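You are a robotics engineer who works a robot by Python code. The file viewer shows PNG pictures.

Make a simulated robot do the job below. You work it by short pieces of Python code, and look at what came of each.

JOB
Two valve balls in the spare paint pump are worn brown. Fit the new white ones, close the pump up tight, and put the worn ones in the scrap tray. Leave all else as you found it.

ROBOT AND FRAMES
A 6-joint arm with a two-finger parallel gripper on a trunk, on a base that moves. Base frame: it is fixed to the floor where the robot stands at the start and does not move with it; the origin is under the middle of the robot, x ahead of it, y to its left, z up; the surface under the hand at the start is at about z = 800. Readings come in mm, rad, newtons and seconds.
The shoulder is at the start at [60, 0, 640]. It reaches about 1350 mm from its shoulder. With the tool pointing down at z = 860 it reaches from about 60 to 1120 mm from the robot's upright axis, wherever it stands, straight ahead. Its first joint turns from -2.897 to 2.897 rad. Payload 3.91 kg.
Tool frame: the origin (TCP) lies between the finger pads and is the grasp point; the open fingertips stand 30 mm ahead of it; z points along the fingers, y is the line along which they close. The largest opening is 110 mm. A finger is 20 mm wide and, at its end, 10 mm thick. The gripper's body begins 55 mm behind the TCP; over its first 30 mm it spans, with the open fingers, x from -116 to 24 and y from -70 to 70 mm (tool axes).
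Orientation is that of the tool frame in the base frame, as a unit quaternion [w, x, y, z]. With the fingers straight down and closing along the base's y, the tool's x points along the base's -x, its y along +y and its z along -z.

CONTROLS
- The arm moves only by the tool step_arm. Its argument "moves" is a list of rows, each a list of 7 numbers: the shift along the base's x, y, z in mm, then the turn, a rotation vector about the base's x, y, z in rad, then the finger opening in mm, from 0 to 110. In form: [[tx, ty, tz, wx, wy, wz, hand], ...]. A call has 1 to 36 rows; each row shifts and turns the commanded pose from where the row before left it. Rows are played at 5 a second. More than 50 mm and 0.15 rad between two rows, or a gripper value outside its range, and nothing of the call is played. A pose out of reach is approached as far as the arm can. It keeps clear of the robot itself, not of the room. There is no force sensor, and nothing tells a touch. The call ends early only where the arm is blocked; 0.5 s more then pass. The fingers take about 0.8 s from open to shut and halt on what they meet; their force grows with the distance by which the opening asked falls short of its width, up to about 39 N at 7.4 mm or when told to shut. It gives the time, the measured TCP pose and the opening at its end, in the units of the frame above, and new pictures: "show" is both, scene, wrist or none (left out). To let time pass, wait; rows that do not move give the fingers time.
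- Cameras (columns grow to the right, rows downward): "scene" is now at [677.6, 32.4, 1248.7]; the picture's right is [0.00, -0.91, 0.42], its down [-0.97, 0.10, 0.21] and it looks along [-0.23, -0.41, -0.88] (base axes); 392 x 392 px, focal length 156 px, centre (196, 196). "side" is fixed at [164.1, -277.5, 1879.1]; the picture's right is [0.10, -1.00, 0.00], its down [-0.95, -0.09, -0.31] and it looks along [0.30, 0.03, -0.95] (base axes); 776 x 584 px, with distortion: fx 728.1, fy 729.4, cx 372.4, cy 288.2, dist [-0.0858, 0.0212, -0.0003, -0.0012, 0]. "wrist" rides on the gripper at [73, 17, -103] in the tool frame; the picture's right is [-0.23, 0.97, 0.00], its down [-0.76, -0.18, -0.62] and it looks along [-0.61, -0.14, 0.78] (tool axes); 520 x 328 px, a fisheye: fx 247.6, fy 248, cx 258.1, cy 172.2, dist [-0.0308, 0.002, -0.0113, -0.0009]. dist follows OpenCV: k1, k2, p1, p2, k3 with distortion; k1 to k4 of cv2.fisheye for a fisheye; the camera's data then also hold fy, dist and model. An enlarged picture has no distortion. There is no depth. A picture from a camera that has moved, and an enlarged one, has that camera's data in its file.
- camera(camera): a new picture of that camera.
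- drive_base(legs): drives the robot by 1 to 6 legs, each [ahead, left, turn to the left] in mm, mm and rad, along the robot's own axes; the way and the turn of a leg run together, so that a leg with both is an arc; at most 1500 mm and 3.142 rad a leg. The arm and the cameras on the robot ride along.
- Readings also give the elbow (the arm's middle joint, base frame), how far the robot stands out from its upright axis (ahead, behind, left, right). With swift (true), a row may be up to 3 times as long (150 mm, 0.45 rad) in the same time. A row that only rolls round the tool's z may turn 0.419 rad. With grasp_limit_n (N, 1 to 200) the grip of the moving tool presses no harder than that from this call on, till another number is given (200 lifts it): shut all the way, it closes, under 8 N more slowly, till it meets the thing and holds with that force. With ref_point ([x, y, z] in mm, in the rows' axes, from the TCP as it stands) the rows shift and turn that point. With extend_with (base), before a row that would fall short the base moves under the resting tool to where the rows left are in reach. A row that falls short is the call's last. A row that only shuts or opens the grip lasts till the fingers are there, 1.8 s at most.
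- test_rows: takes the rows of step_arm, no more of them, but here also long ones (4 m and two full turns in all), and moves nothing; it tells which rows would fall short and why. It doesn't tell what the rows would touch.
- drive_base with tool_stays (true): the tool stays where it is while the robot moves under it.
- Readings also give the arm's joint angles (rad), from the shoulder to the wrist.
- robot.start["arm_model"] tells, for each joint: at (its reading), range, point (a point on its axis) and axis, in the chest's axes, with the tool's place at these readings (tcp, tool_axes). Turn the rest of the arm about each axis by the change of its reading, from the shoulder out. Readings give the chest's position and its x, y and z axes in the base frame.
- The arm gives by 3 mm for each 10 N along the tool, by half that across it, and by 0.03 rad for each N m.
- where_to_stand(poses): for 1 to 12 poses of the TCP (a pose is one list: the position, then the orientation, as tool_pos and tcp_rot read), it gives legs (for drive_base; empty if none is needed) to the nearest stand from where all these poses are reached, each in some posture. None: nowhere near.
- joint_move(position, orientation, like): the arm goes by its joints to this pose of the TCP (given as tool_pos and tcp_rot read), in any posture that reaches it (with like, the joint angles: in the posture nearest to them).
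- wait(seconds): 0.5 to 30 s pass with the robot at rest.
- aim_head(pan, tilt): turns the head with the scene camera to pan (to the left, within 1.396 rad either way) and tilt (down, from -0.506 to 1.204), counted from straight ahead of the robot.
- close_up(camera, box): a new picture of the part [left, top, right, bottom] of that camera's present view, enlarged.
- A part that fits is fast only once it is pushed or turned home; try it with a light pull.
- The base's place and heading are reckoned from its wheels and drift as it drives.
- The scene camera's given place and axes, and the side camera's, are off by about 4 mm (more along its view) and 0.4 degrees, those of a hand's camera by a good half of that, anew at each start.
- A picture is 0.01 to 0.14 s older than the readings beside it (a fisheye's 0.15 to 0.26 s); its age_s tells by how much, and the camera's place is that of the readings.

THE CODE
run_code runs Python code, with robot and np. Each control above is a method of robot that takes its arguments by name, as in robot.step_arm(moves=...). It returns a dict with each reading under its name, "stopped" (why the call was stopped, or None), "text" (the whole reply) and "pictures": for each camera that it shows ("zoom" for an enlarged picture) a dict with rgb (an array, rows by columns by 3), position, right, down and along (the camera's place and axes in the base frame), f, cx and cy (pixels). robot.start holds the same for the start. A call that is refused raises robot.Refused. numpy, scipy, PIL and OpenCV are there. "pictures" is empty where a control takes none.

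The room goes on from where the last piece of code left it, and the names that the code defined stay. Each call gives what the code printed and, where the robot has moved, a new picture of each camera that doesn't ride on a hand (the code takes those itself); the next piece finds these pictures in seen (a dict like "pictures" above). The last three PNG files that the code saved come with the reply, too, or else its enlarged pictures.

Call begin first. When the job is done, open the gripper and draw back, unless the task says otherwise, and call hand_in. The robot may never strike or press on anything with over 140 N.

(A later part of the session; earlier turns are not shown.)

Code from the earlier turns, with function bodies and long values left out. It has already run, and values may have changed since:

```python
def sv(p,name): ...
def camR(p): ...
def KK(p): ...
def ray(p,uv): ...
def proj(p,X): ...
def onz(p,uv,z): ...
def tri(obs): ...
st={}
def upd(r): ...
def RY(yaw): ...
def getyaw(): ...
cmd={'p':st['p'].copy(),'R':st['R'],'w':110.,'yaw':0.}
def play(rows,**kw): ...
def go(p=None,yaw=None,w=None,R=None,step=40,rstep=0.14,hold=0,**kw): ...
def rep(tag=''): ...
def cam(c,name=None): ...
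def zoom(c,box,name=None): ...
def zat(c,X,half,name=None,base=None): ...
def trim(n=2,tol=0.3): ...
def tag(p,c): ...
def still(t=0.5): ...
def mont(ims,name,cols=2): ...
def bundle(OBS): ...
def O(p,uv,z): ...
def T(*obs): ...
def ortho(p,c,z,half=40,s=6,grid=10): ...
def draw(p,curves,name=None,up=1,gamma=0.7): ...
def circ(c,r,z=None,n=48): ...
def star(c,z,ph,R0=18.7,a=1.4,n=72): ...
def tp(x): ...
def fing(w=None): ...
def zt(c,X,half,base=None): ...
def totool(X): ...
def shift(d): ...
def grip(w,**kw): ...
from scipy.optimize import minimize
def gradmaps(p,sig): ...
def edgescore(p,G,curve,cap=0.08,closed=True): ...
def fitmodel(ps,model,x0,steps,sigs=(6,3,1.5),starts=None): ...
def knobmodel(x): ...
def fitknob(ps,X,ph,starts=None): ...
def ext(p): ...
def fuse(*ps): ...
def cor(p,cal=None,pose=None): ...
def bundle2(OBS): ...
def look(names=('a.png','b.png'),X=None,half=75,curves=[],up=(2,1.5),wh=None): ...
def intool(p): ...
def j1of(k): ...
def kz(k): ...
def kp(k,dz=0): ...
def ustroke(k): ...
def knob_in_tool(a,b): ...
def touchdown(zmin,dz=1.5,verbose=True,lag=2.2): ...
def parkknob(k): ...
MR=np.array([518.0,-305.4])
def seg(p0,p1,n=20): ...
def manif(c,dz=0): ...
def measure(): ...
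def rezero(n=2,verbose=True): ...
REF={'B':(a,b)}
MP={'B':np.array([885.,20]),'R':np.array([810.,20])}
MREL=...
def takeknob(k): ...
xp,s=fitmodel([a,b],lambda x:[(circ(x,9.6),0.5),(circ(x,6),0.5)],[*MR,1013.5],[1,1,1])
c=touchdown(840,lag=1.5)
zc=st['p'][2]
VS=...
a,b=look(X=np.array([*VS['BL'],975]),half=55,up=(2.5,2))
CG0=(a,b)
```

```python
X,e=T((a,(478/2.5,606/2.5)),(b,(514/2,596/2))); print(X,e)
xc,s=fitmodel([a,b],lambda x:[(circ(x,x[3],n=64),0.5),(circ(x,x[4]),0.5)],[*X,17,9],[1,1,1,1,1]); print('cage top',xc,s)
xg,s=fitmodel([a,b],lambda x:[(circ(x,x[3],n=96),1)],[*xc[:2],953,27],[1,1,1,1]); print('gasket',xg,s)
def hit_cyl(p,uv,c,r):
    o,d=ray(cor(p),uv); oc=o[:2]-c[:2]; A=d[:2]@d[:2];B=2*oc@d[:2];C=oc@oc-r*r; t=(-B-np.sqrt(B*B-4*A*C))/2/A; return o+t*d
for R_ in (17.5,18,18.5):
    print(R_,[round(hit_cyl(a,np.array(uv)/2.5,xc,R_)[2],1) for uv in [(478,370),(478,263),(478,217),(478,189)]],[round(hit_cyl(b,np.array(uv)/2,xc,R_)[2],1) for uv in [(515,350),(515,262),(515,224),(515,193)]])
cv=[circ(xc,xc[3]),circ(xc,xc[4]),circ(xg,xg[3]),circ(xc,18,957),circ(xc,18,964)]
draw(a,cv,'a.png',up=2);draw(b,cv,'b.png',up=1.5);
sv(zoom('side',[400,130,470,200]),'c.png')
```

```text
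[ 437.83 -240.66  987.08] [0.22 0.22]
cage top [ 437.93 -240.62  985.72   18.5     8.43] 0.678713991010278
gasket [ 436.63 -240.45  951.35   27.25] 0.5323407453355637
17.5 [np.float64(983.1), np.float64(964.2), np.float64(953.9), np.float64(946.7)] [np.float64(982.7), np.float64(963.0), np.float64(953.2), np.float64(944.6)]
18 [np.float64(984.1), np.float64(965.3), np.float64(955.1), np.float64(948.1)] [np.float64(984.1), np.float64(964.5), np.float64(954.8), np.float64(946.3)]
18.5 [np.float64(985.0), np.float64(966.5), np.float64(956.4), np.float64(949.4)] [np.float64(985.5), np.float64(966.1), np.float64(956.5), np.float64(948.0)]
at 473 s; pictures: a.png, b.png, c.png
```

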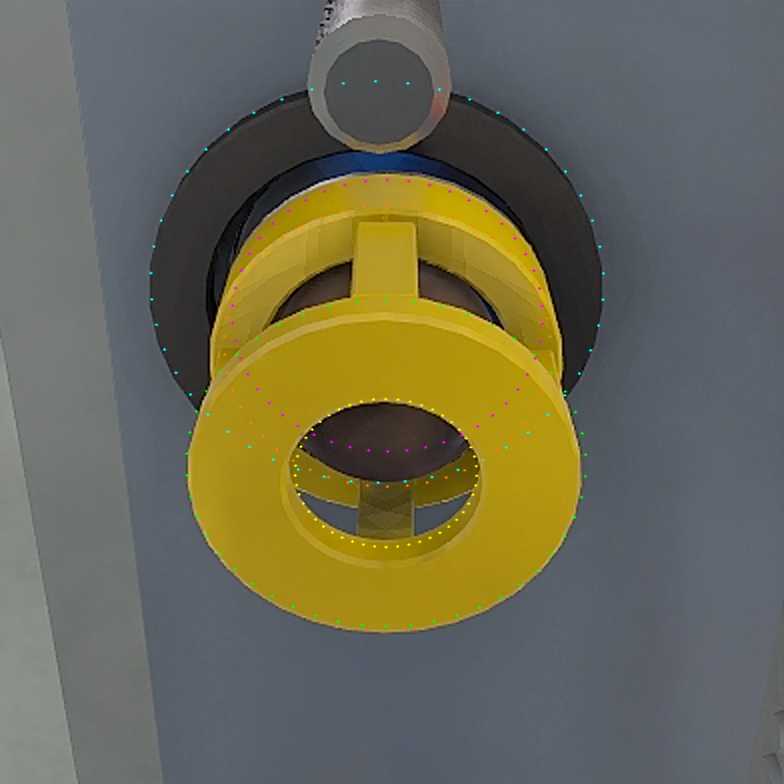

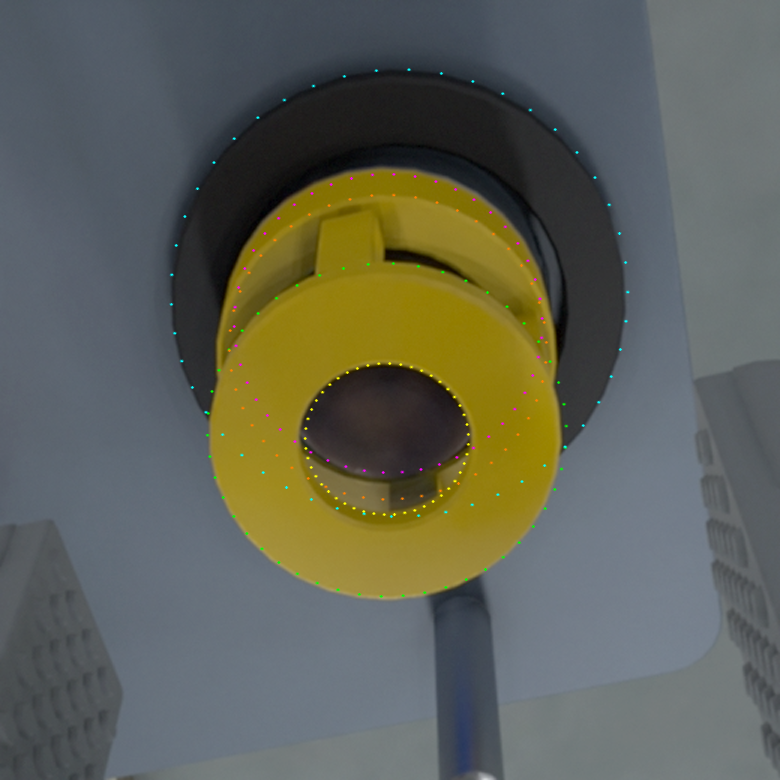

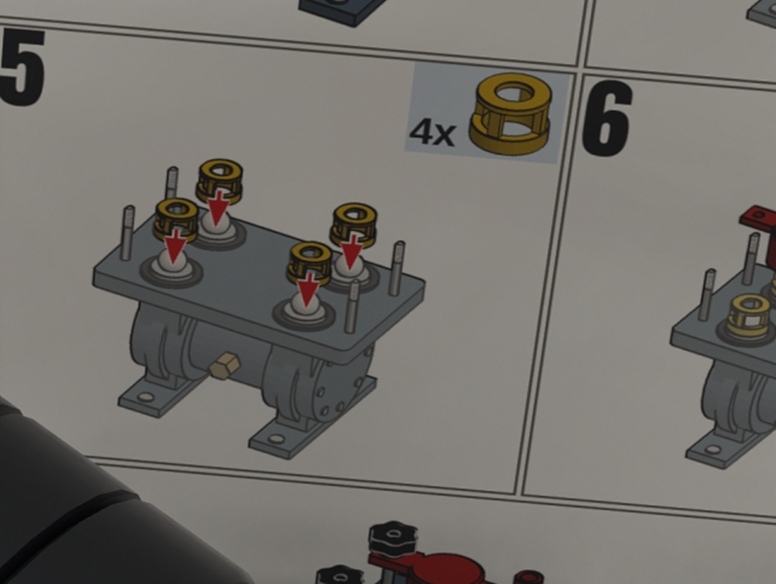

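```python
def cagemodel(x): return [(circ(x,17.9,n=64),0.5),(circ(x,9.0),0.5)]
def fitcage(ps,X): return fitmodel(ps,cagemodel,X,[1,1,1],starts=[[0,0,0],[0,0,2],[0,0,-2]])
print(fitcage(CG0,[438,-240.5,988]))
go([*VS['BL'],1070]); go(yaw=-np.pi/2,rstep=0.3); go([*VS['BL'],1030],w=52); rezero(2)
a,b=look(None,X=np.array([*VS['BL'],975]),half=65); xc,s=fitcage([a,b],[*VS['BL'],988]); print(xc,s)
draw(a,[c for c,w in cagemodel(xc)],'c.png',up=2)
go([*VS['BL'],1002],step=8,hold=1)
grip(0,grasp_limit_n=15); still(); rep('grip')
a,b=look(None,half=80); print(a['pose'][0]); CREF={'BL':(a,b)}
xt,s=fitcage([intool(a),intool(b)],[0,0,14]); print('in tool',xt,s)
go(cmd['p']+[0,0,8],step=2,hold=1); rep()
a,b=look(half=90,up=(2,1.5))
```

```text
(array([ 437.95, -240.64,  986.95]), np.float64(0.6709963100431482))
rezero [ 1.73  2.53 -0.38] [-0.0055, -0.0055, 0.0059]
[ 438.11 -240.08  987.29] 0.6786837258991363
grip p [ 439.4 -240.2 1001.5] err [ 1.4  0.2 -0.5] roterr [-0.0, 0.0028, 0.0042] yaw -1.567 w 35.2 j [ 0.56 -0.25  0.    1.94  0.    1.45  1.  ] t 483.5
[ 439.35 -240.72 1002.02]
in tool [ 0.34 -0.05 15.01] 0.6694558517028331
 p [ 438.5 -240.  1010.2] err [0.5 0.4 0.2] roterr [-0.0028, -0.0, 0.0042] yaw -1.567 w 35.2 j [ 0.56 -0.25  0.    1.92 -0.    1.47  1.  ] t 485.2
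at 486 s; pictures: scene, side, c.png, a.png, b.png
```

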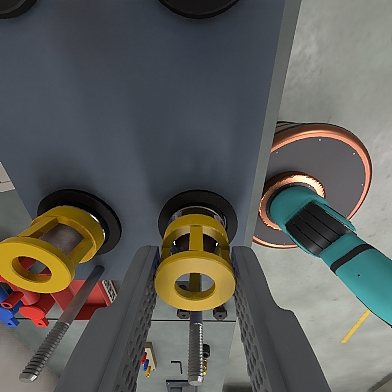

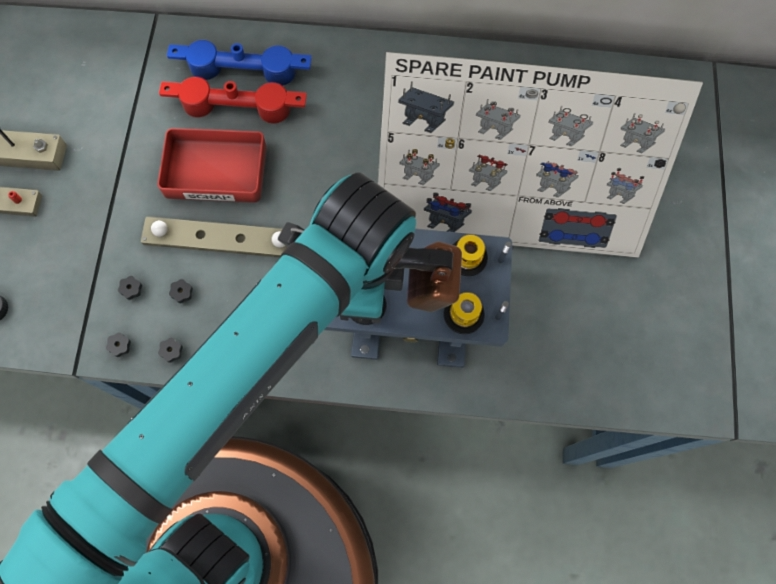

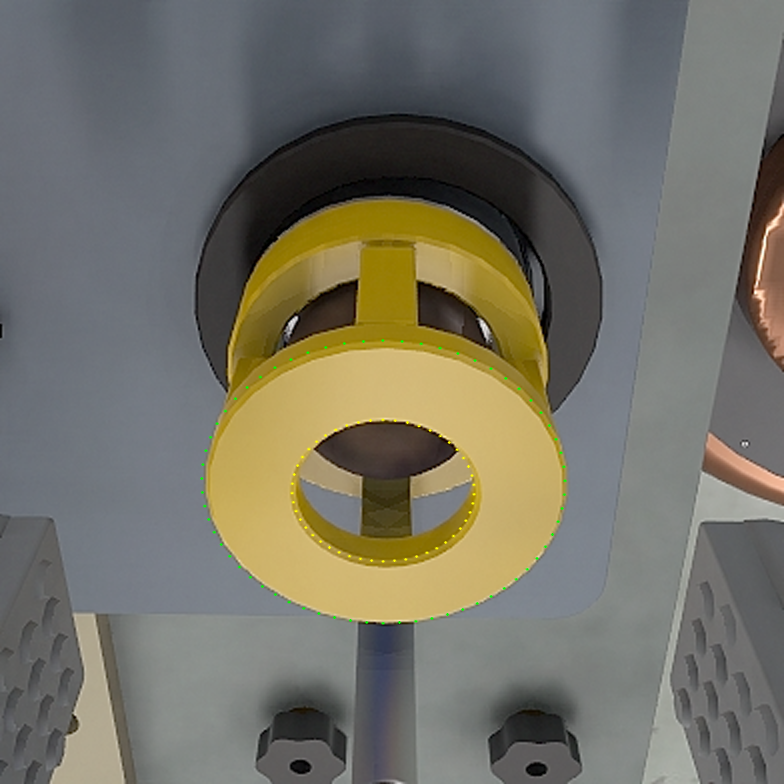

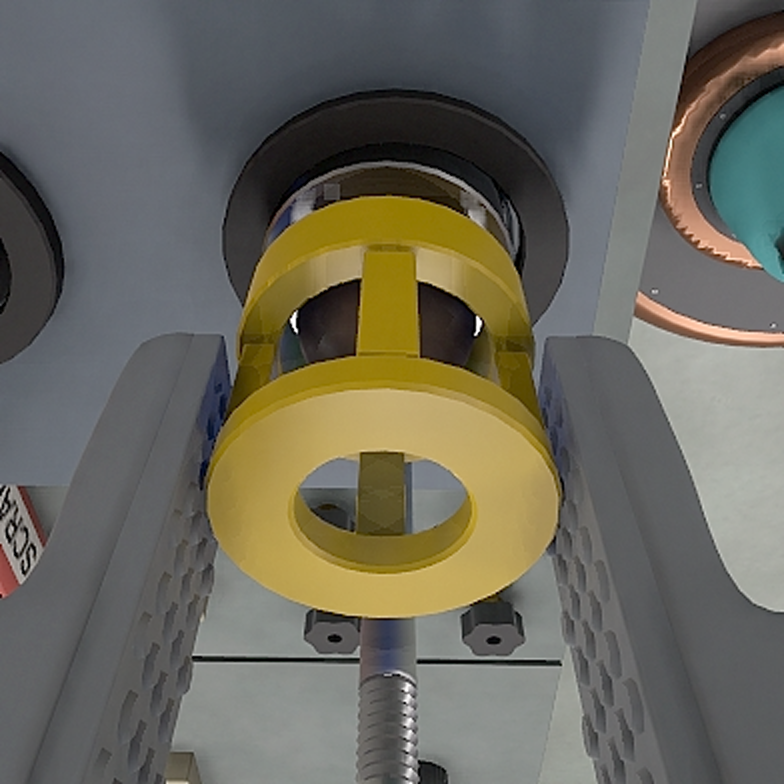

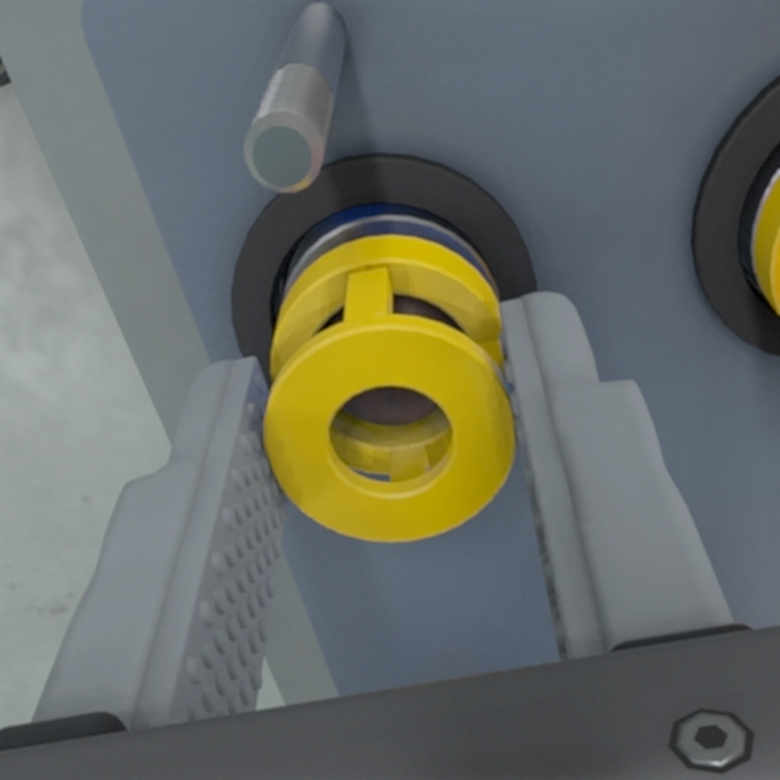

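```python
CPK=np.array([425.,-35])
def parkcage():
    go(cmd['p']+[0,0,16],step=4); go([*cmd['p'][:2],1085],step=20); go([*CPK,1085],yaw=0); go([*CPK,865]); go([*CPK,852],step=8)
    c=touchdown(836,lag=1.5); zc=st['p'][2]; assert c
    go([*CPK,zc-0.3],hold=1); grip(52); go([*CPK,875],step=12)
    a,b=look(None,X=np.array([*CPK,825])); x,s=fitcage([a,b],[*CPK,zc-15]); print('parked cage',x,s)
    draw(a,[c for c,w in cagemodel(x)],'c.png',up=1.5)
    go([*CPK,1075]); return x,zc
CGP,CZ=parkcage()
go([*VS['BL'],1075],yaw=-np.pi/2,w=42); go([*VS['BL'],1020]); rezero(2)
a,b=look(X=np.array([*VS['BL'],962]),half=50,up=(2.5,2)); BL0=(a,b)
```

```text
contact [(np.float64(850.5), np.float64(849.9)), (np.float64(849.0), np.float64(848.8)), (np.float64(847.5), np.float64(847.3)), (np.float64(846.0), np.float64(844.4)), (np.float64(844.5), np.float64(844.4)), (np.float64(843.0), np.float64(845.0)), (np.float64(841.5), np.float64(845.0))]
parked cage [425.42 -34.25 829.3 ] 0.654735905732635
rezero [-1.25 -0.02 -0.11] [0.0039, -0.0012, -0.0013]
at 509 s; pictures: scene, side, c.png, a.png, b.png
```

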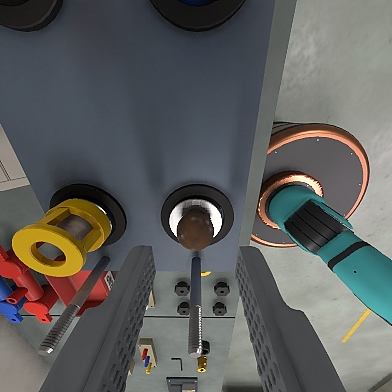

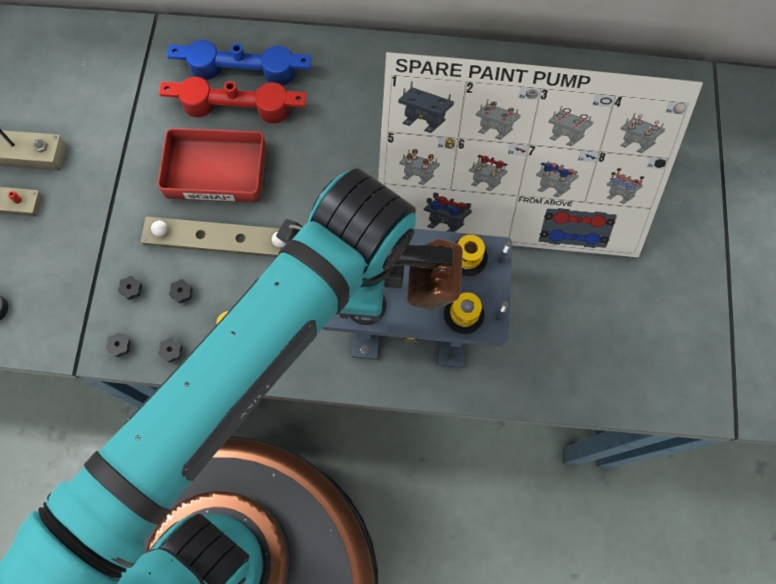

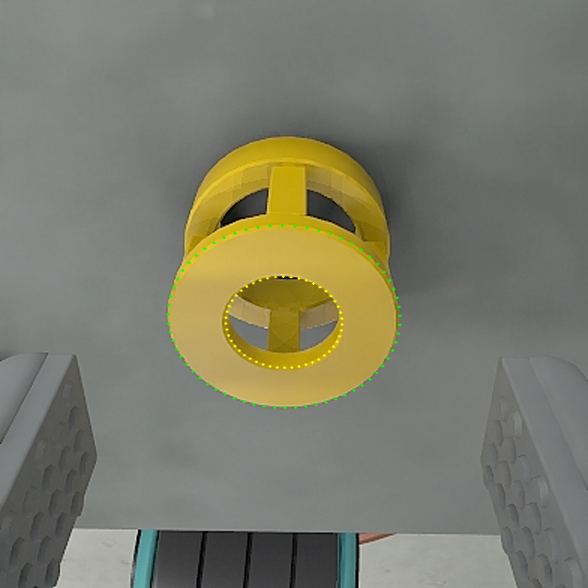

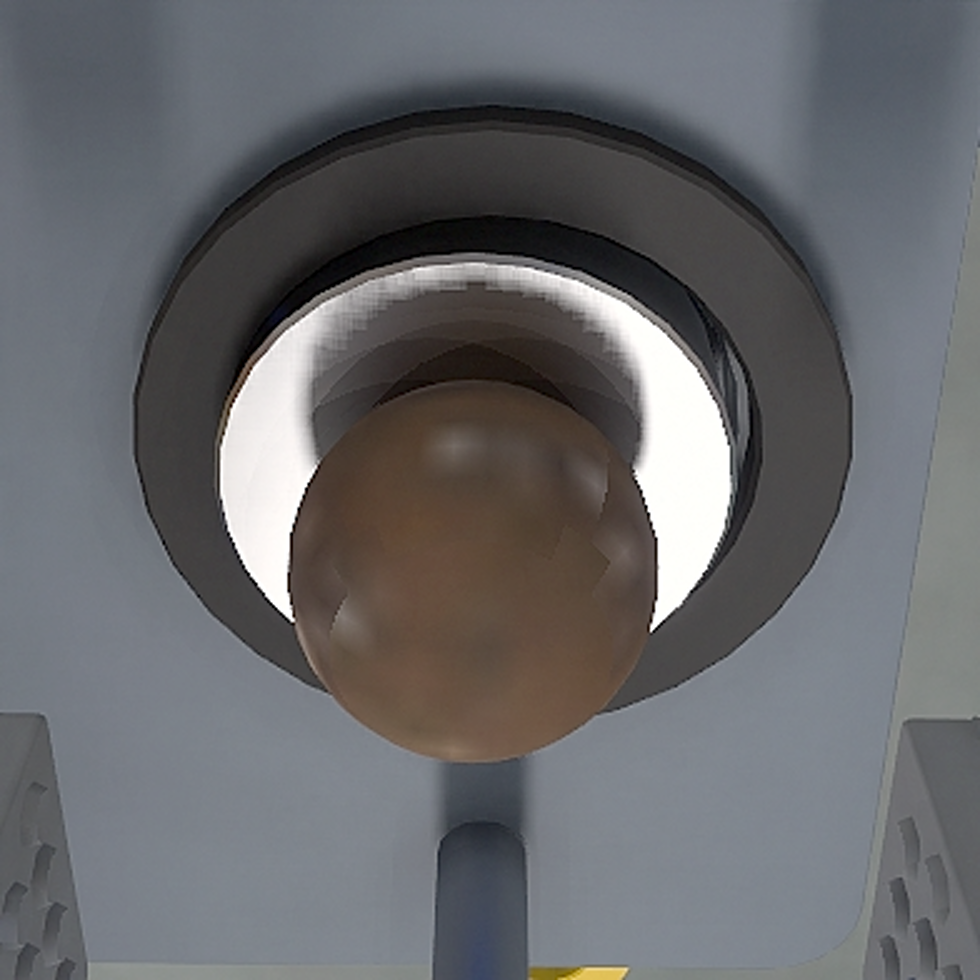

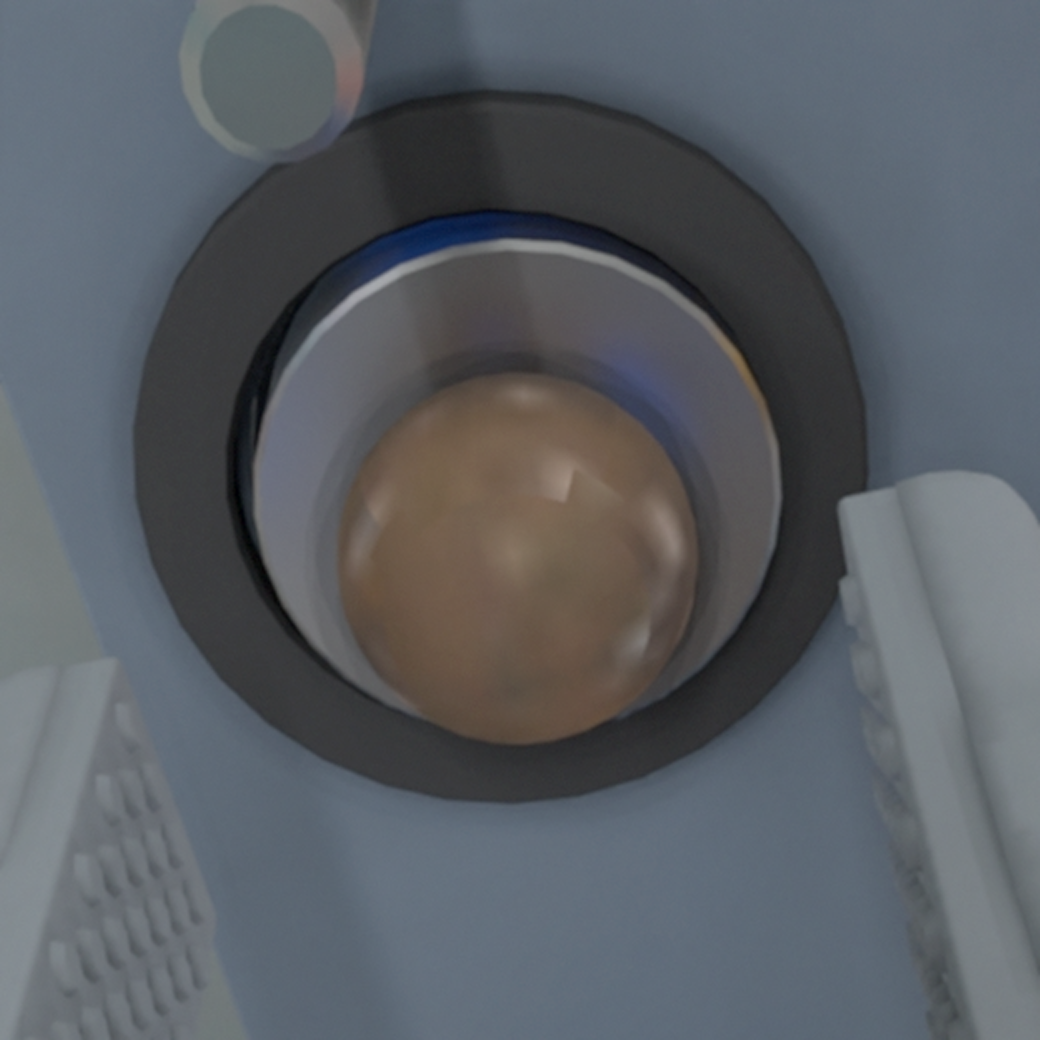

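```python
def sil(p,X,r,n=64):
    o=np.array(cor(p)['position']); d=np.array(X[:3])-o; L=np.linalg.norm(d); d/=L
    u=np.cross(d,[1,0.3,0.1]); u/=np.linalg.norm(u); v=np.cross(d,u); t=np.linspace(0,2*np.pi,n,endpoint=False)
    return np.array(X[:3])-d*r*r/L+r*np.sqrt(1-r*r/L/L)*(np.outer(np.cos(t),u)+np.outer(np.sin(t),v))
def fitball(ps,X,r=12.5,free=True,starts=((0,0,0),(2,0,0),(-2,0,0),(0,2,0),(0,-2,0),(0,0,2),(0,0,-2))):
    ps=[cor(p) for p in ps]; cands=[np.r_[np.array(X)+s,r] for s in starts]
    for si,sig in enumerate((8,4,1.5)):
        Gs=[gradmaps(p,sig) for p in ps]
        def f(x): return -np.mean([edgescore(p,G,sil(p,x,x[3] if free else r)) for p,G in zip(ps,Gs)])
        out=[]
        for x in cands:
            q=minimize(f,x,method='Nelder-Mead',options=dict(initial_simplex=np.vstack([x,x+np.diag(np.array([1.5,1.5,1.5,.5])*sig/8)]),xatol=0.02,fatol=1e-4,maxfev=250)); out.append((q.fun,q.x))
        out.sort(key=lambda a:a[0]); cands=[o[1] for o in out[:3]]
    x=out[0][1]
    if not free: x[3]=r
    return x,-out[0][0]
X,e=T((a,(474/2.5,571/2.5)),(b,(518/2,557/2))); print(X,e)
xb,s=fitball([a,b],X,starts=((0,0,0),)); print(xb,s)
xs,s=fitmodel([a,b],lambda x:[(circ(x,x[3],n=96),1)],[*xb[:2],957,18.5],[.5,.5,1,.5],sigs=(3,2,1.5)); print('seat',xs,s)
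draw(a,[sil(a,xb,xb[3]),circ(xs,xs[3])],'a.png',up=2); draw(b,[sil(b,xb,xb[3]),circ(xs,xs[3])],'b.png',up=1.5);
```

```text
[ 438.38 -239.77  966.77] [0.37 0.37]
[ 438.37 -240.15  966.78   12.37] 0.5678499235874932
seat [ 438.52 -240.13  957.81   18.89] 0.6476203895168275
at 509 s; pictures: a.png, b.png
```

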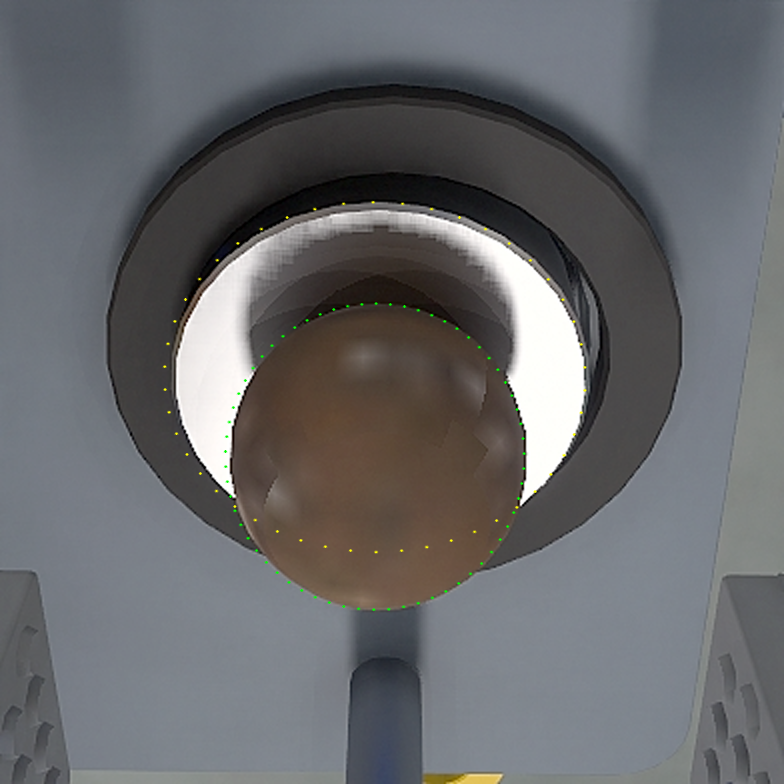

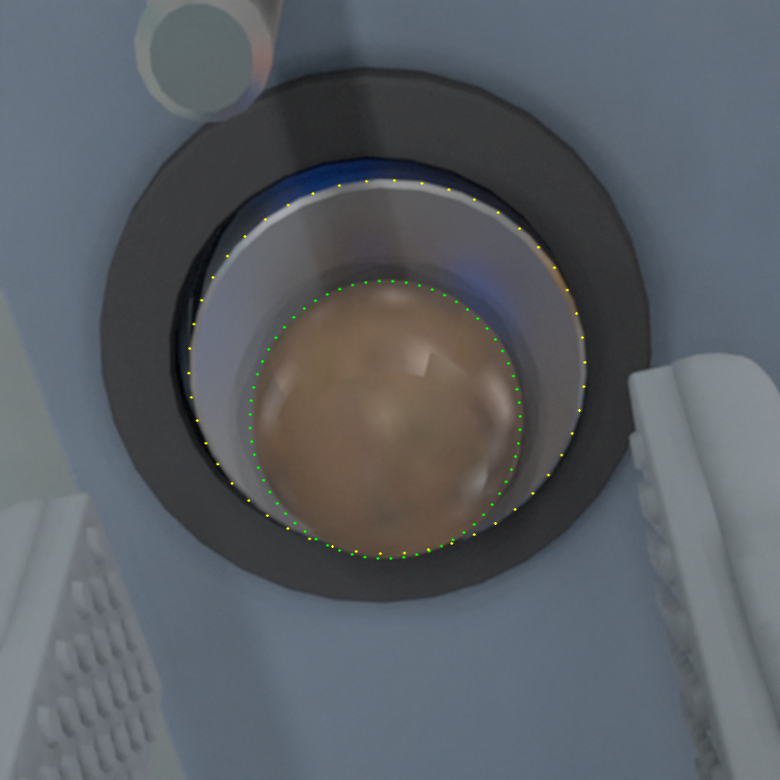

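```python
go([438.2,-240.3,990.5],step=8,hold=1); rep()
grip(0,grasp_limit_n=15); still(); rep('grip')
a,b=look(None,half=70); print(a['pose'][0]); xt,s=fitball([intool(a),intool(b)],[0,0,23.7],starts=((0,0,0),)); print('in tool',xt,s)
go(cmd['p']+[0,0,15],step=4,hold=1); rep()
a,b=look(('c.png','b.png'),half=80,up=(1.5,1)); xt,s=fitball([intool(a),intool(b)],xt[:3],starts=((0,0,0),)); print('in tool',xt,s)
go([*cmd['p'][:2],1075],step=20); go([568,-29,1075],yaw=0); go([568,-29,890]); rezero(1)
a,b=look(X=np.array([568,-45,812]),half=90,up=(2.5,2)); RK0=(a,b)
```

```text
p [ 437.8 -240.2  989.7] err [-0.4  0.1 -0.8] roterr [-0.0028, 0.0028, -0.0] yaw -1.571 w 42.0 j [ 0.56 -0.25  0.    1.96 -0.    1.43  1.  ] t 510.3
grip p [ 438.  -239.9  989.2] err [-0.2  0.4 -1.3] roterr [0.0042, -0.0014, 0.0014] yaw -1.569 w 23.6 j [ 0.57 -0.25  0.    1.96  0.    1.43  1.  ] t 512.2
[ 438.19 -240.24  989.79]
in tool [-0.17 -0.12 23.36 12.35] 0.6350629872353372
 p [ 436.4 -240.9 1004.4] err [-1.8 -0.6 -1.1] roterr [0.0042, -0.0014, 0.0014] yaw -1.569 w 23.6 j [ 0.57 -0.25  0.    1.93  0.    1.46  1.  ] t 514.0
in tool [-0.12 -0.1  23.44 12.33] 0.6697036083095268
rezero [3.89 1.25 2.47] [-0.0009, -0.0041, 0.0002]
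at 523 s; pictures: scene, side, c.png, a.png, b.png
```

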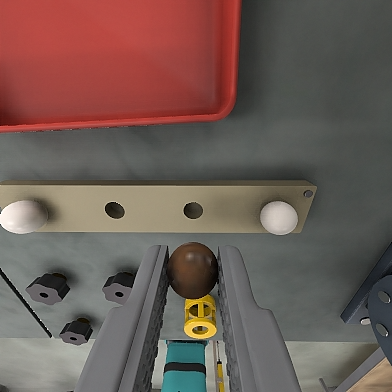

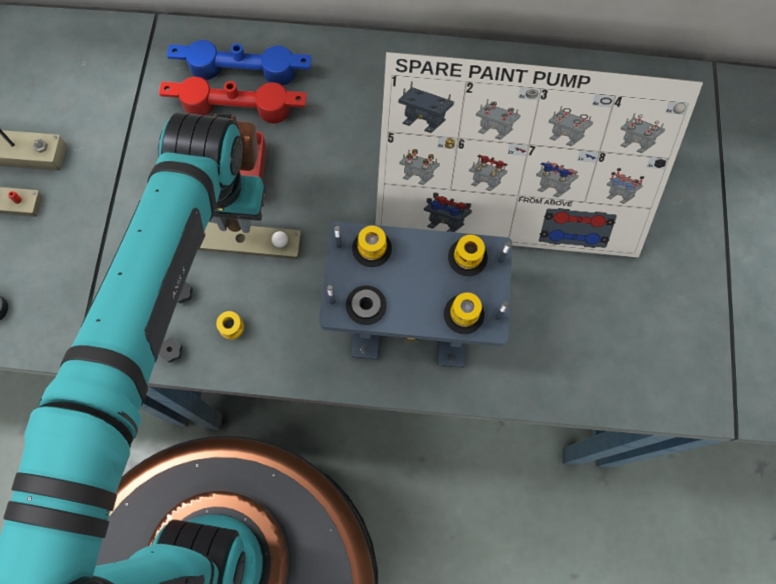

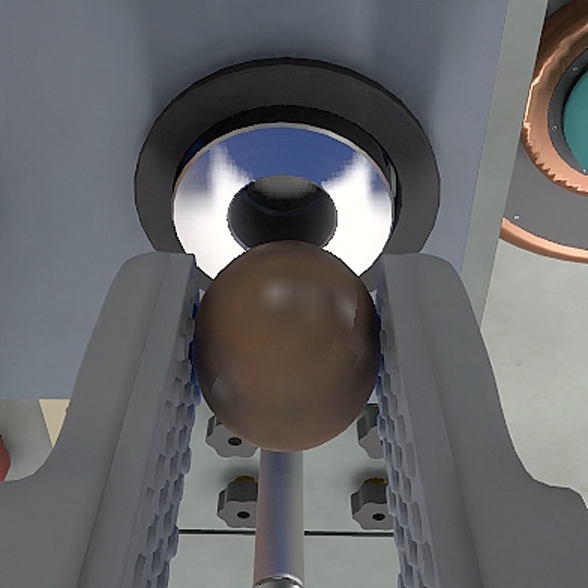

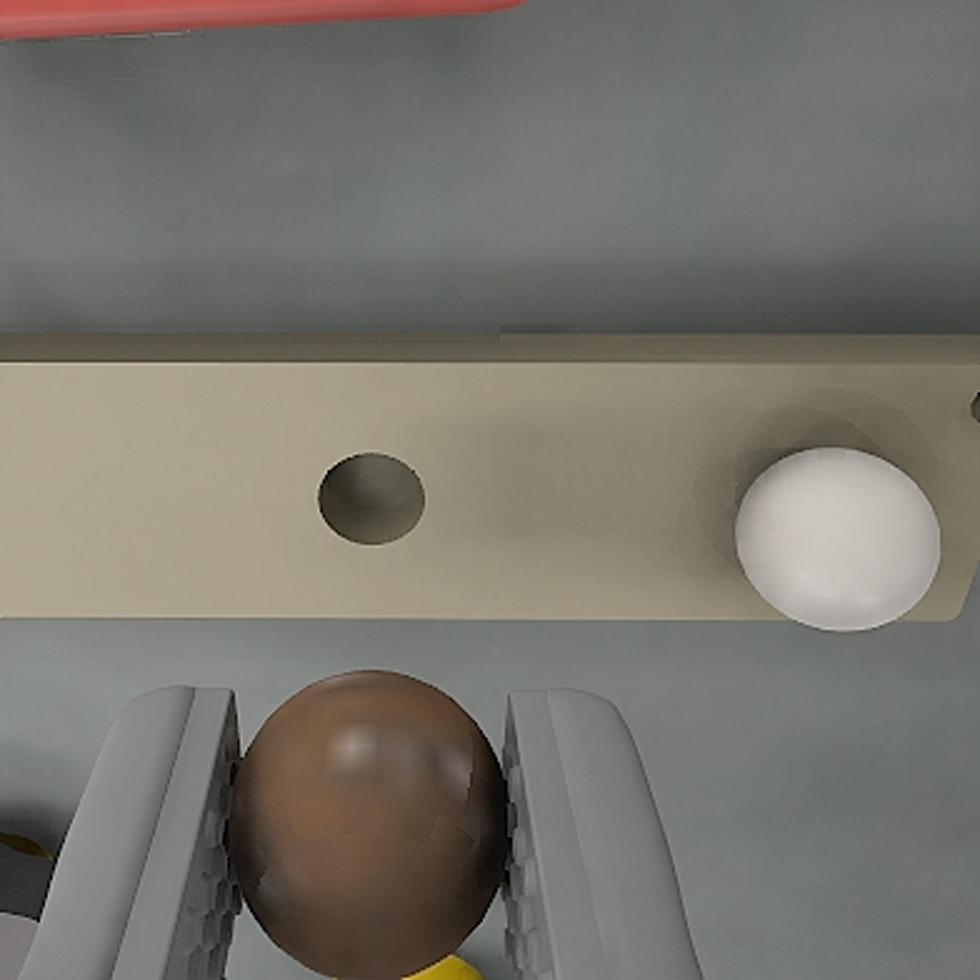

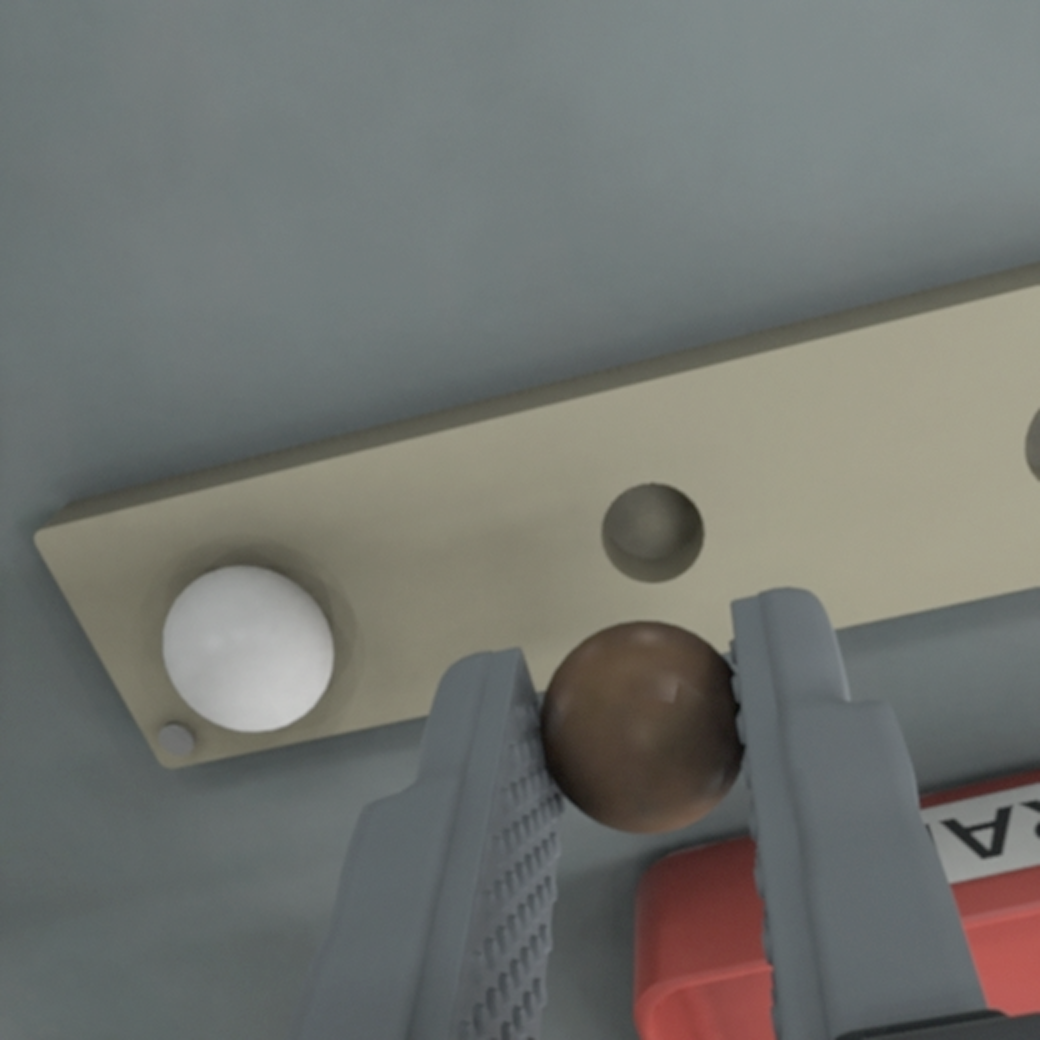

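```python
H1,e=T((a,(371.5/2.5,498.5/2.5)),(b,(653/2,532/2))); print('hole',H1,e,a['pose'][0])
X,e=T((a,(838/2.5,539/2.5)),(b,(248/2,648/2))); WB1,s=fitball([a,b],X,starts=((0,0,0),)); print('white',WB1,s)
go([H1[0],H1[1],WB1[2]+23.4+8],step=10); rezero(2)
c=touchdown(WB1[2]+23.4-6,dz=1.2,lag=1.3); zc=st['p'][2]; rep()
a,b=look(half=80,up=(1.5,1)); print(a['pose'][0])
```

```text
hole [567.95 -27.32 811.21] [0.22 0.22] [568.55 -29.16 890.85]
white [567.94 -90.8  821.86  12.3 ] 0.723090803547519
rezero [-3.08 -0.8  -2.44] [-0.0002, 0.0036, -0.0001]
contact [(np.float64(852.1), np.float64(851.9)), (np.float64(850.9), np.float64(851.5)), (np.float64(849.7), np.float64(849.1)), (np.float64(848.5), np.float64(848.9)), (np.float64(847.3), np.float64(848.4)), (np.float64(846.1), np.float64(845.8)), (np.float64(844.9), np.float64(845.3)), (np.float64(843.7), np.float64(846.1)), (np.float64(842.5), np.float64(846.0))]
 p [568.  -26.6 846. ] err [0.05 0.72 3.54] roterr [0.0, -0.004, 0.0] yaw -0.000 w 23.6 j [ 0.05 -0.1   0.    2.09  0.    1.14 -0.05] t 531.7
[567.97 -26.93 845.62]
at 532 s; pictures: scene, side, a.png, b.png
```

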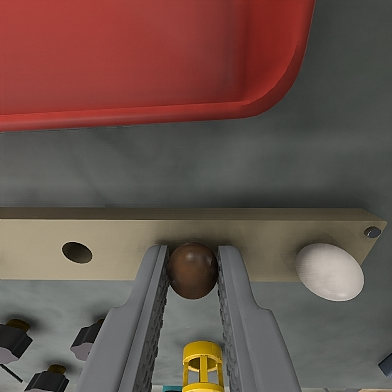

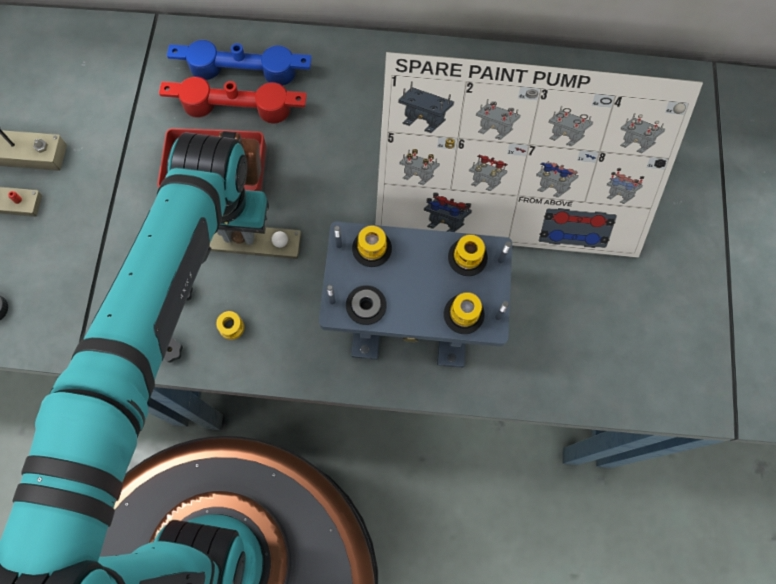

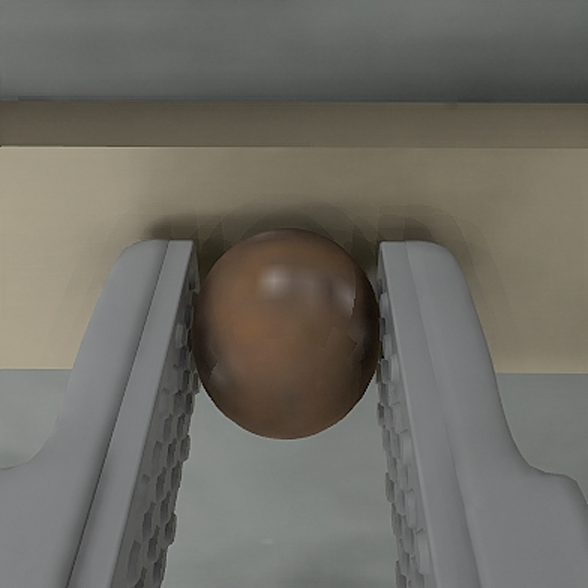

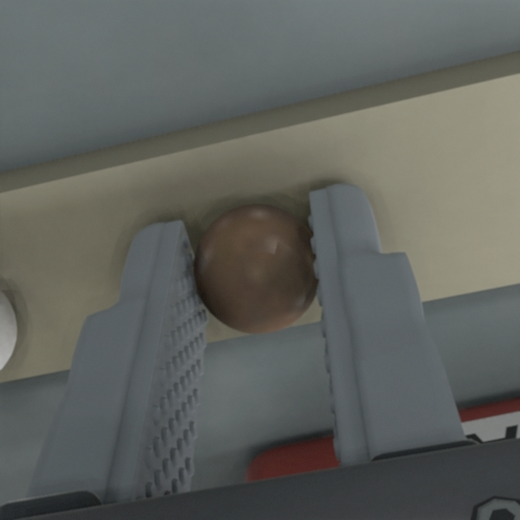

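```python
def rezero(n=2,verbose=True):
    E=[]
    for i in range(n):
        go(cmd['p']+[0,0,3]); go(cmd['p']-[0,0,3],hold=1)
        a,b=measure(); t,R=a['pose']; E.append(np.r_[cmd['p']-t,(cmd['R']*R.inv()).as_rotvec()])
    e=np.mean(E,0)
    if verbose: print('rezero',e[:3],np.round(e[3:],4).tolist())
    if np.linalg.norm(e[:3])<8 and np.linalg.norm(e[3:])<0.05: shift(e)
    else: print('too large, not applied')
go([H1[0],H1[1],845.2],hold=1); grip(40); go([H1[0],H1[1],885],step=12)
def pickball(X,zt_=23.3):
    go([X[0],X[1],880],w=40,step=25); rezero(1)
    a,b=look(None,X=np.array(X[:3]),half=60); xb,s=fitball([a,b],X[:3],starts=((0,0,0),)); print('ball',xb,s)
    assert np.linalg.norm(xb[:3]-X[:3])<3
    go([xb[0],xb[1],xb[2]+zt_],step=8,hold=1)
    grip(0,grasp_limit_n=15); still(); rep('grip')
    go(cmd['p']+[0,0,25],step=6,hold=1)
    a,b=look(None,half=70); xt,s=fitball([intool(a),intool(b)],[0,0,zt_],starts=((0,0,0),)); print('in tool',xt,s)
    draw(a,[sil(a,a['pose'][0]+a['pose'][1].apply(xt[:3]),xt[3])],'c.png',up=1.5)
    return xt
xt=pickball(WB1)
go([*cmd['p'][:2],1075]); go([*VS['BL'],1075],yaw=-np.pi/2); go([*VS['BL'],1015],step=20); rezero(2)
a,b=look(half=80,up=(2,1.5))
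xs,s=fitmodel([a,b],lambda x:[(circ(x,18.7,n=96),0.5),(circ(x,8.3),0.5)],[*VS['BL'],957.8],[1,1,1],sigs=(4,2,1.5)); print('seat',xs,s,a['pose'][0])
draw(a,[circ(xs,18.7),circ(xs,8.3)],'a.png',up=2); draw(b,[circ(xs,18.7),circ(xs,8.3)],'b.png',up=1.5);
```

```text
rezero [ 0.42 -0.99 -0.01] [-0.0005, 0.0024, -0.0002]
ball [567.87 -91.07 821.31  12.38] 0.6633701545007107
grip p [568.9 -92.6 845.2] err [ 1.03 -1.53  0.59] roterr [0.002, 0.004, 0.0] yaw -0.000 w 23.6 j [ 0.18 -0.08  0.    2.08  0.    1.15 -0.18] t 541.9
in tool [ 0.99  0.04 23.53 12.32] 0.447251722256466
rezero [-1.2   0.95  0.12] [-0.0035, -0.0014, 0.0012]
seat [ 437.84 -239.84  957.17] 0.6272886504022412 [ 437.7  -240.94 1014.31]
at 555 s; pictures: scene, side, c.png, a.png, b.png
```

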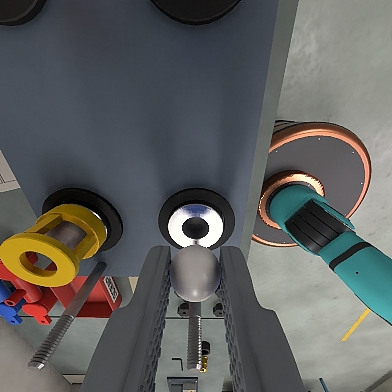

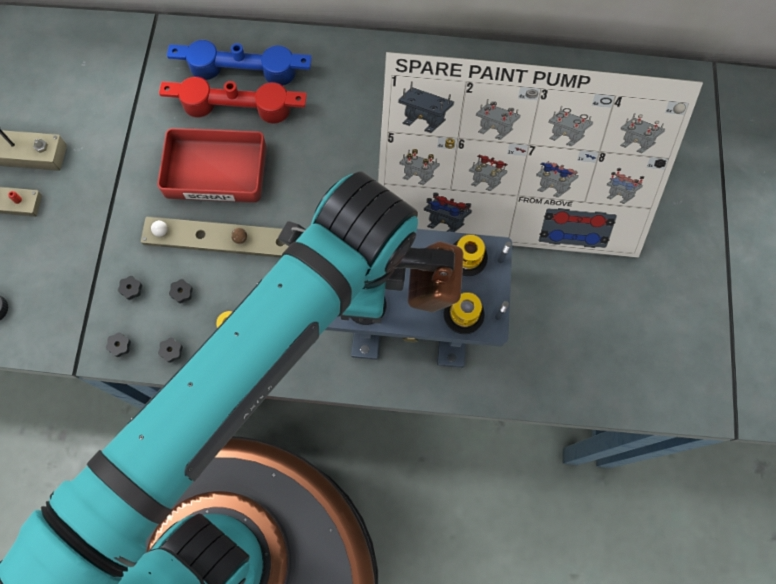

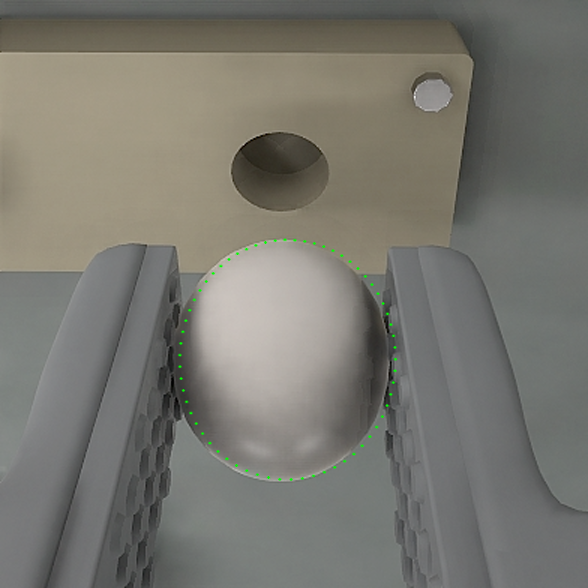

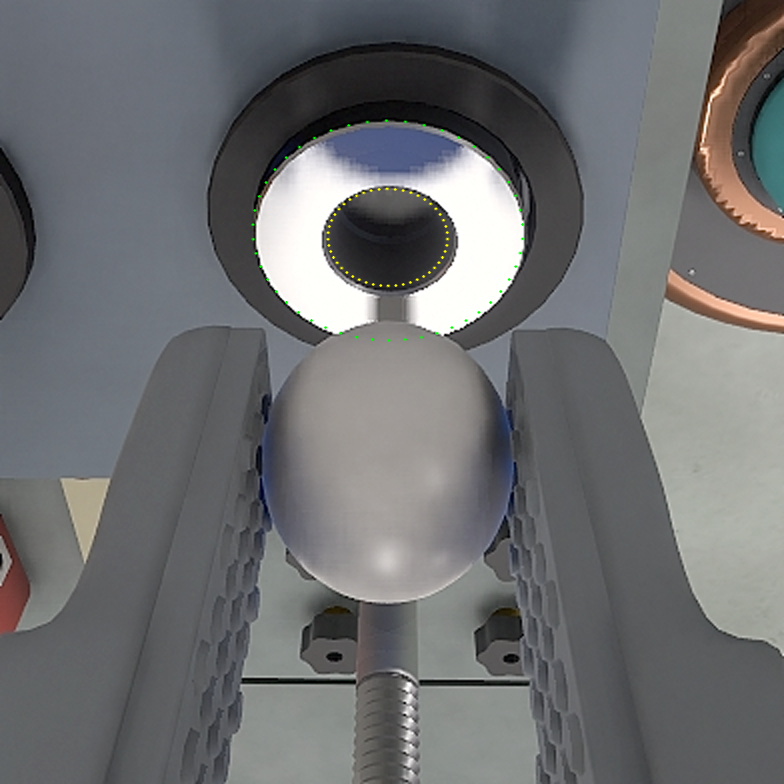

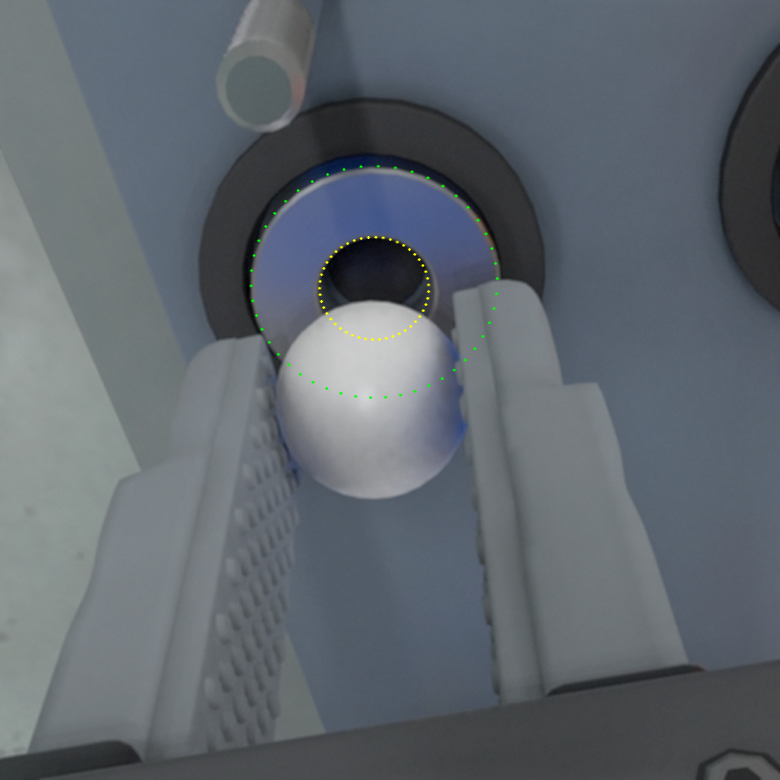

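```python
def seatball(k,xt):
    P=np.array([*VS[k],966.8])-cmd['R'].apply(xt[:3])
    go(P+[0,0,5],step=6,hold=1); go(P+[0,0,0.3],step=2,hold=1); rep('down')
    grip(40); go(cmd['p']+[0,0,28],step=8)
    a,b=look(None,X=np.array([*VS[k],962]),half=55); xb,s=fitball([a,b],[*VS[k],966.8],starts=((0,0,0),)); print('seated',xb,s)
    draw(a,[sil(a,xb,xb[3])],'a.png',up=1.5); draw(b,[sil(b,xb,xb[3])],'b.png',up=1)
    return xb
xb=seatball('BL',xt)
```

```text
down p [ 437.6 -241.6  990.5] err [-0.36 -0.21 -0.13] roterr [0.0028, 0.0028, -0.0028] yaw -1.574 w 23.6 j [ 0.57 -0.25  0.    1.96  0.    1.44  1.  ] t 557.3
seated [ 438.15 -240.74  966.81   12.38] 0.7396191215922019
at 560 s; pictures: scene, side, a.png, b.png
```

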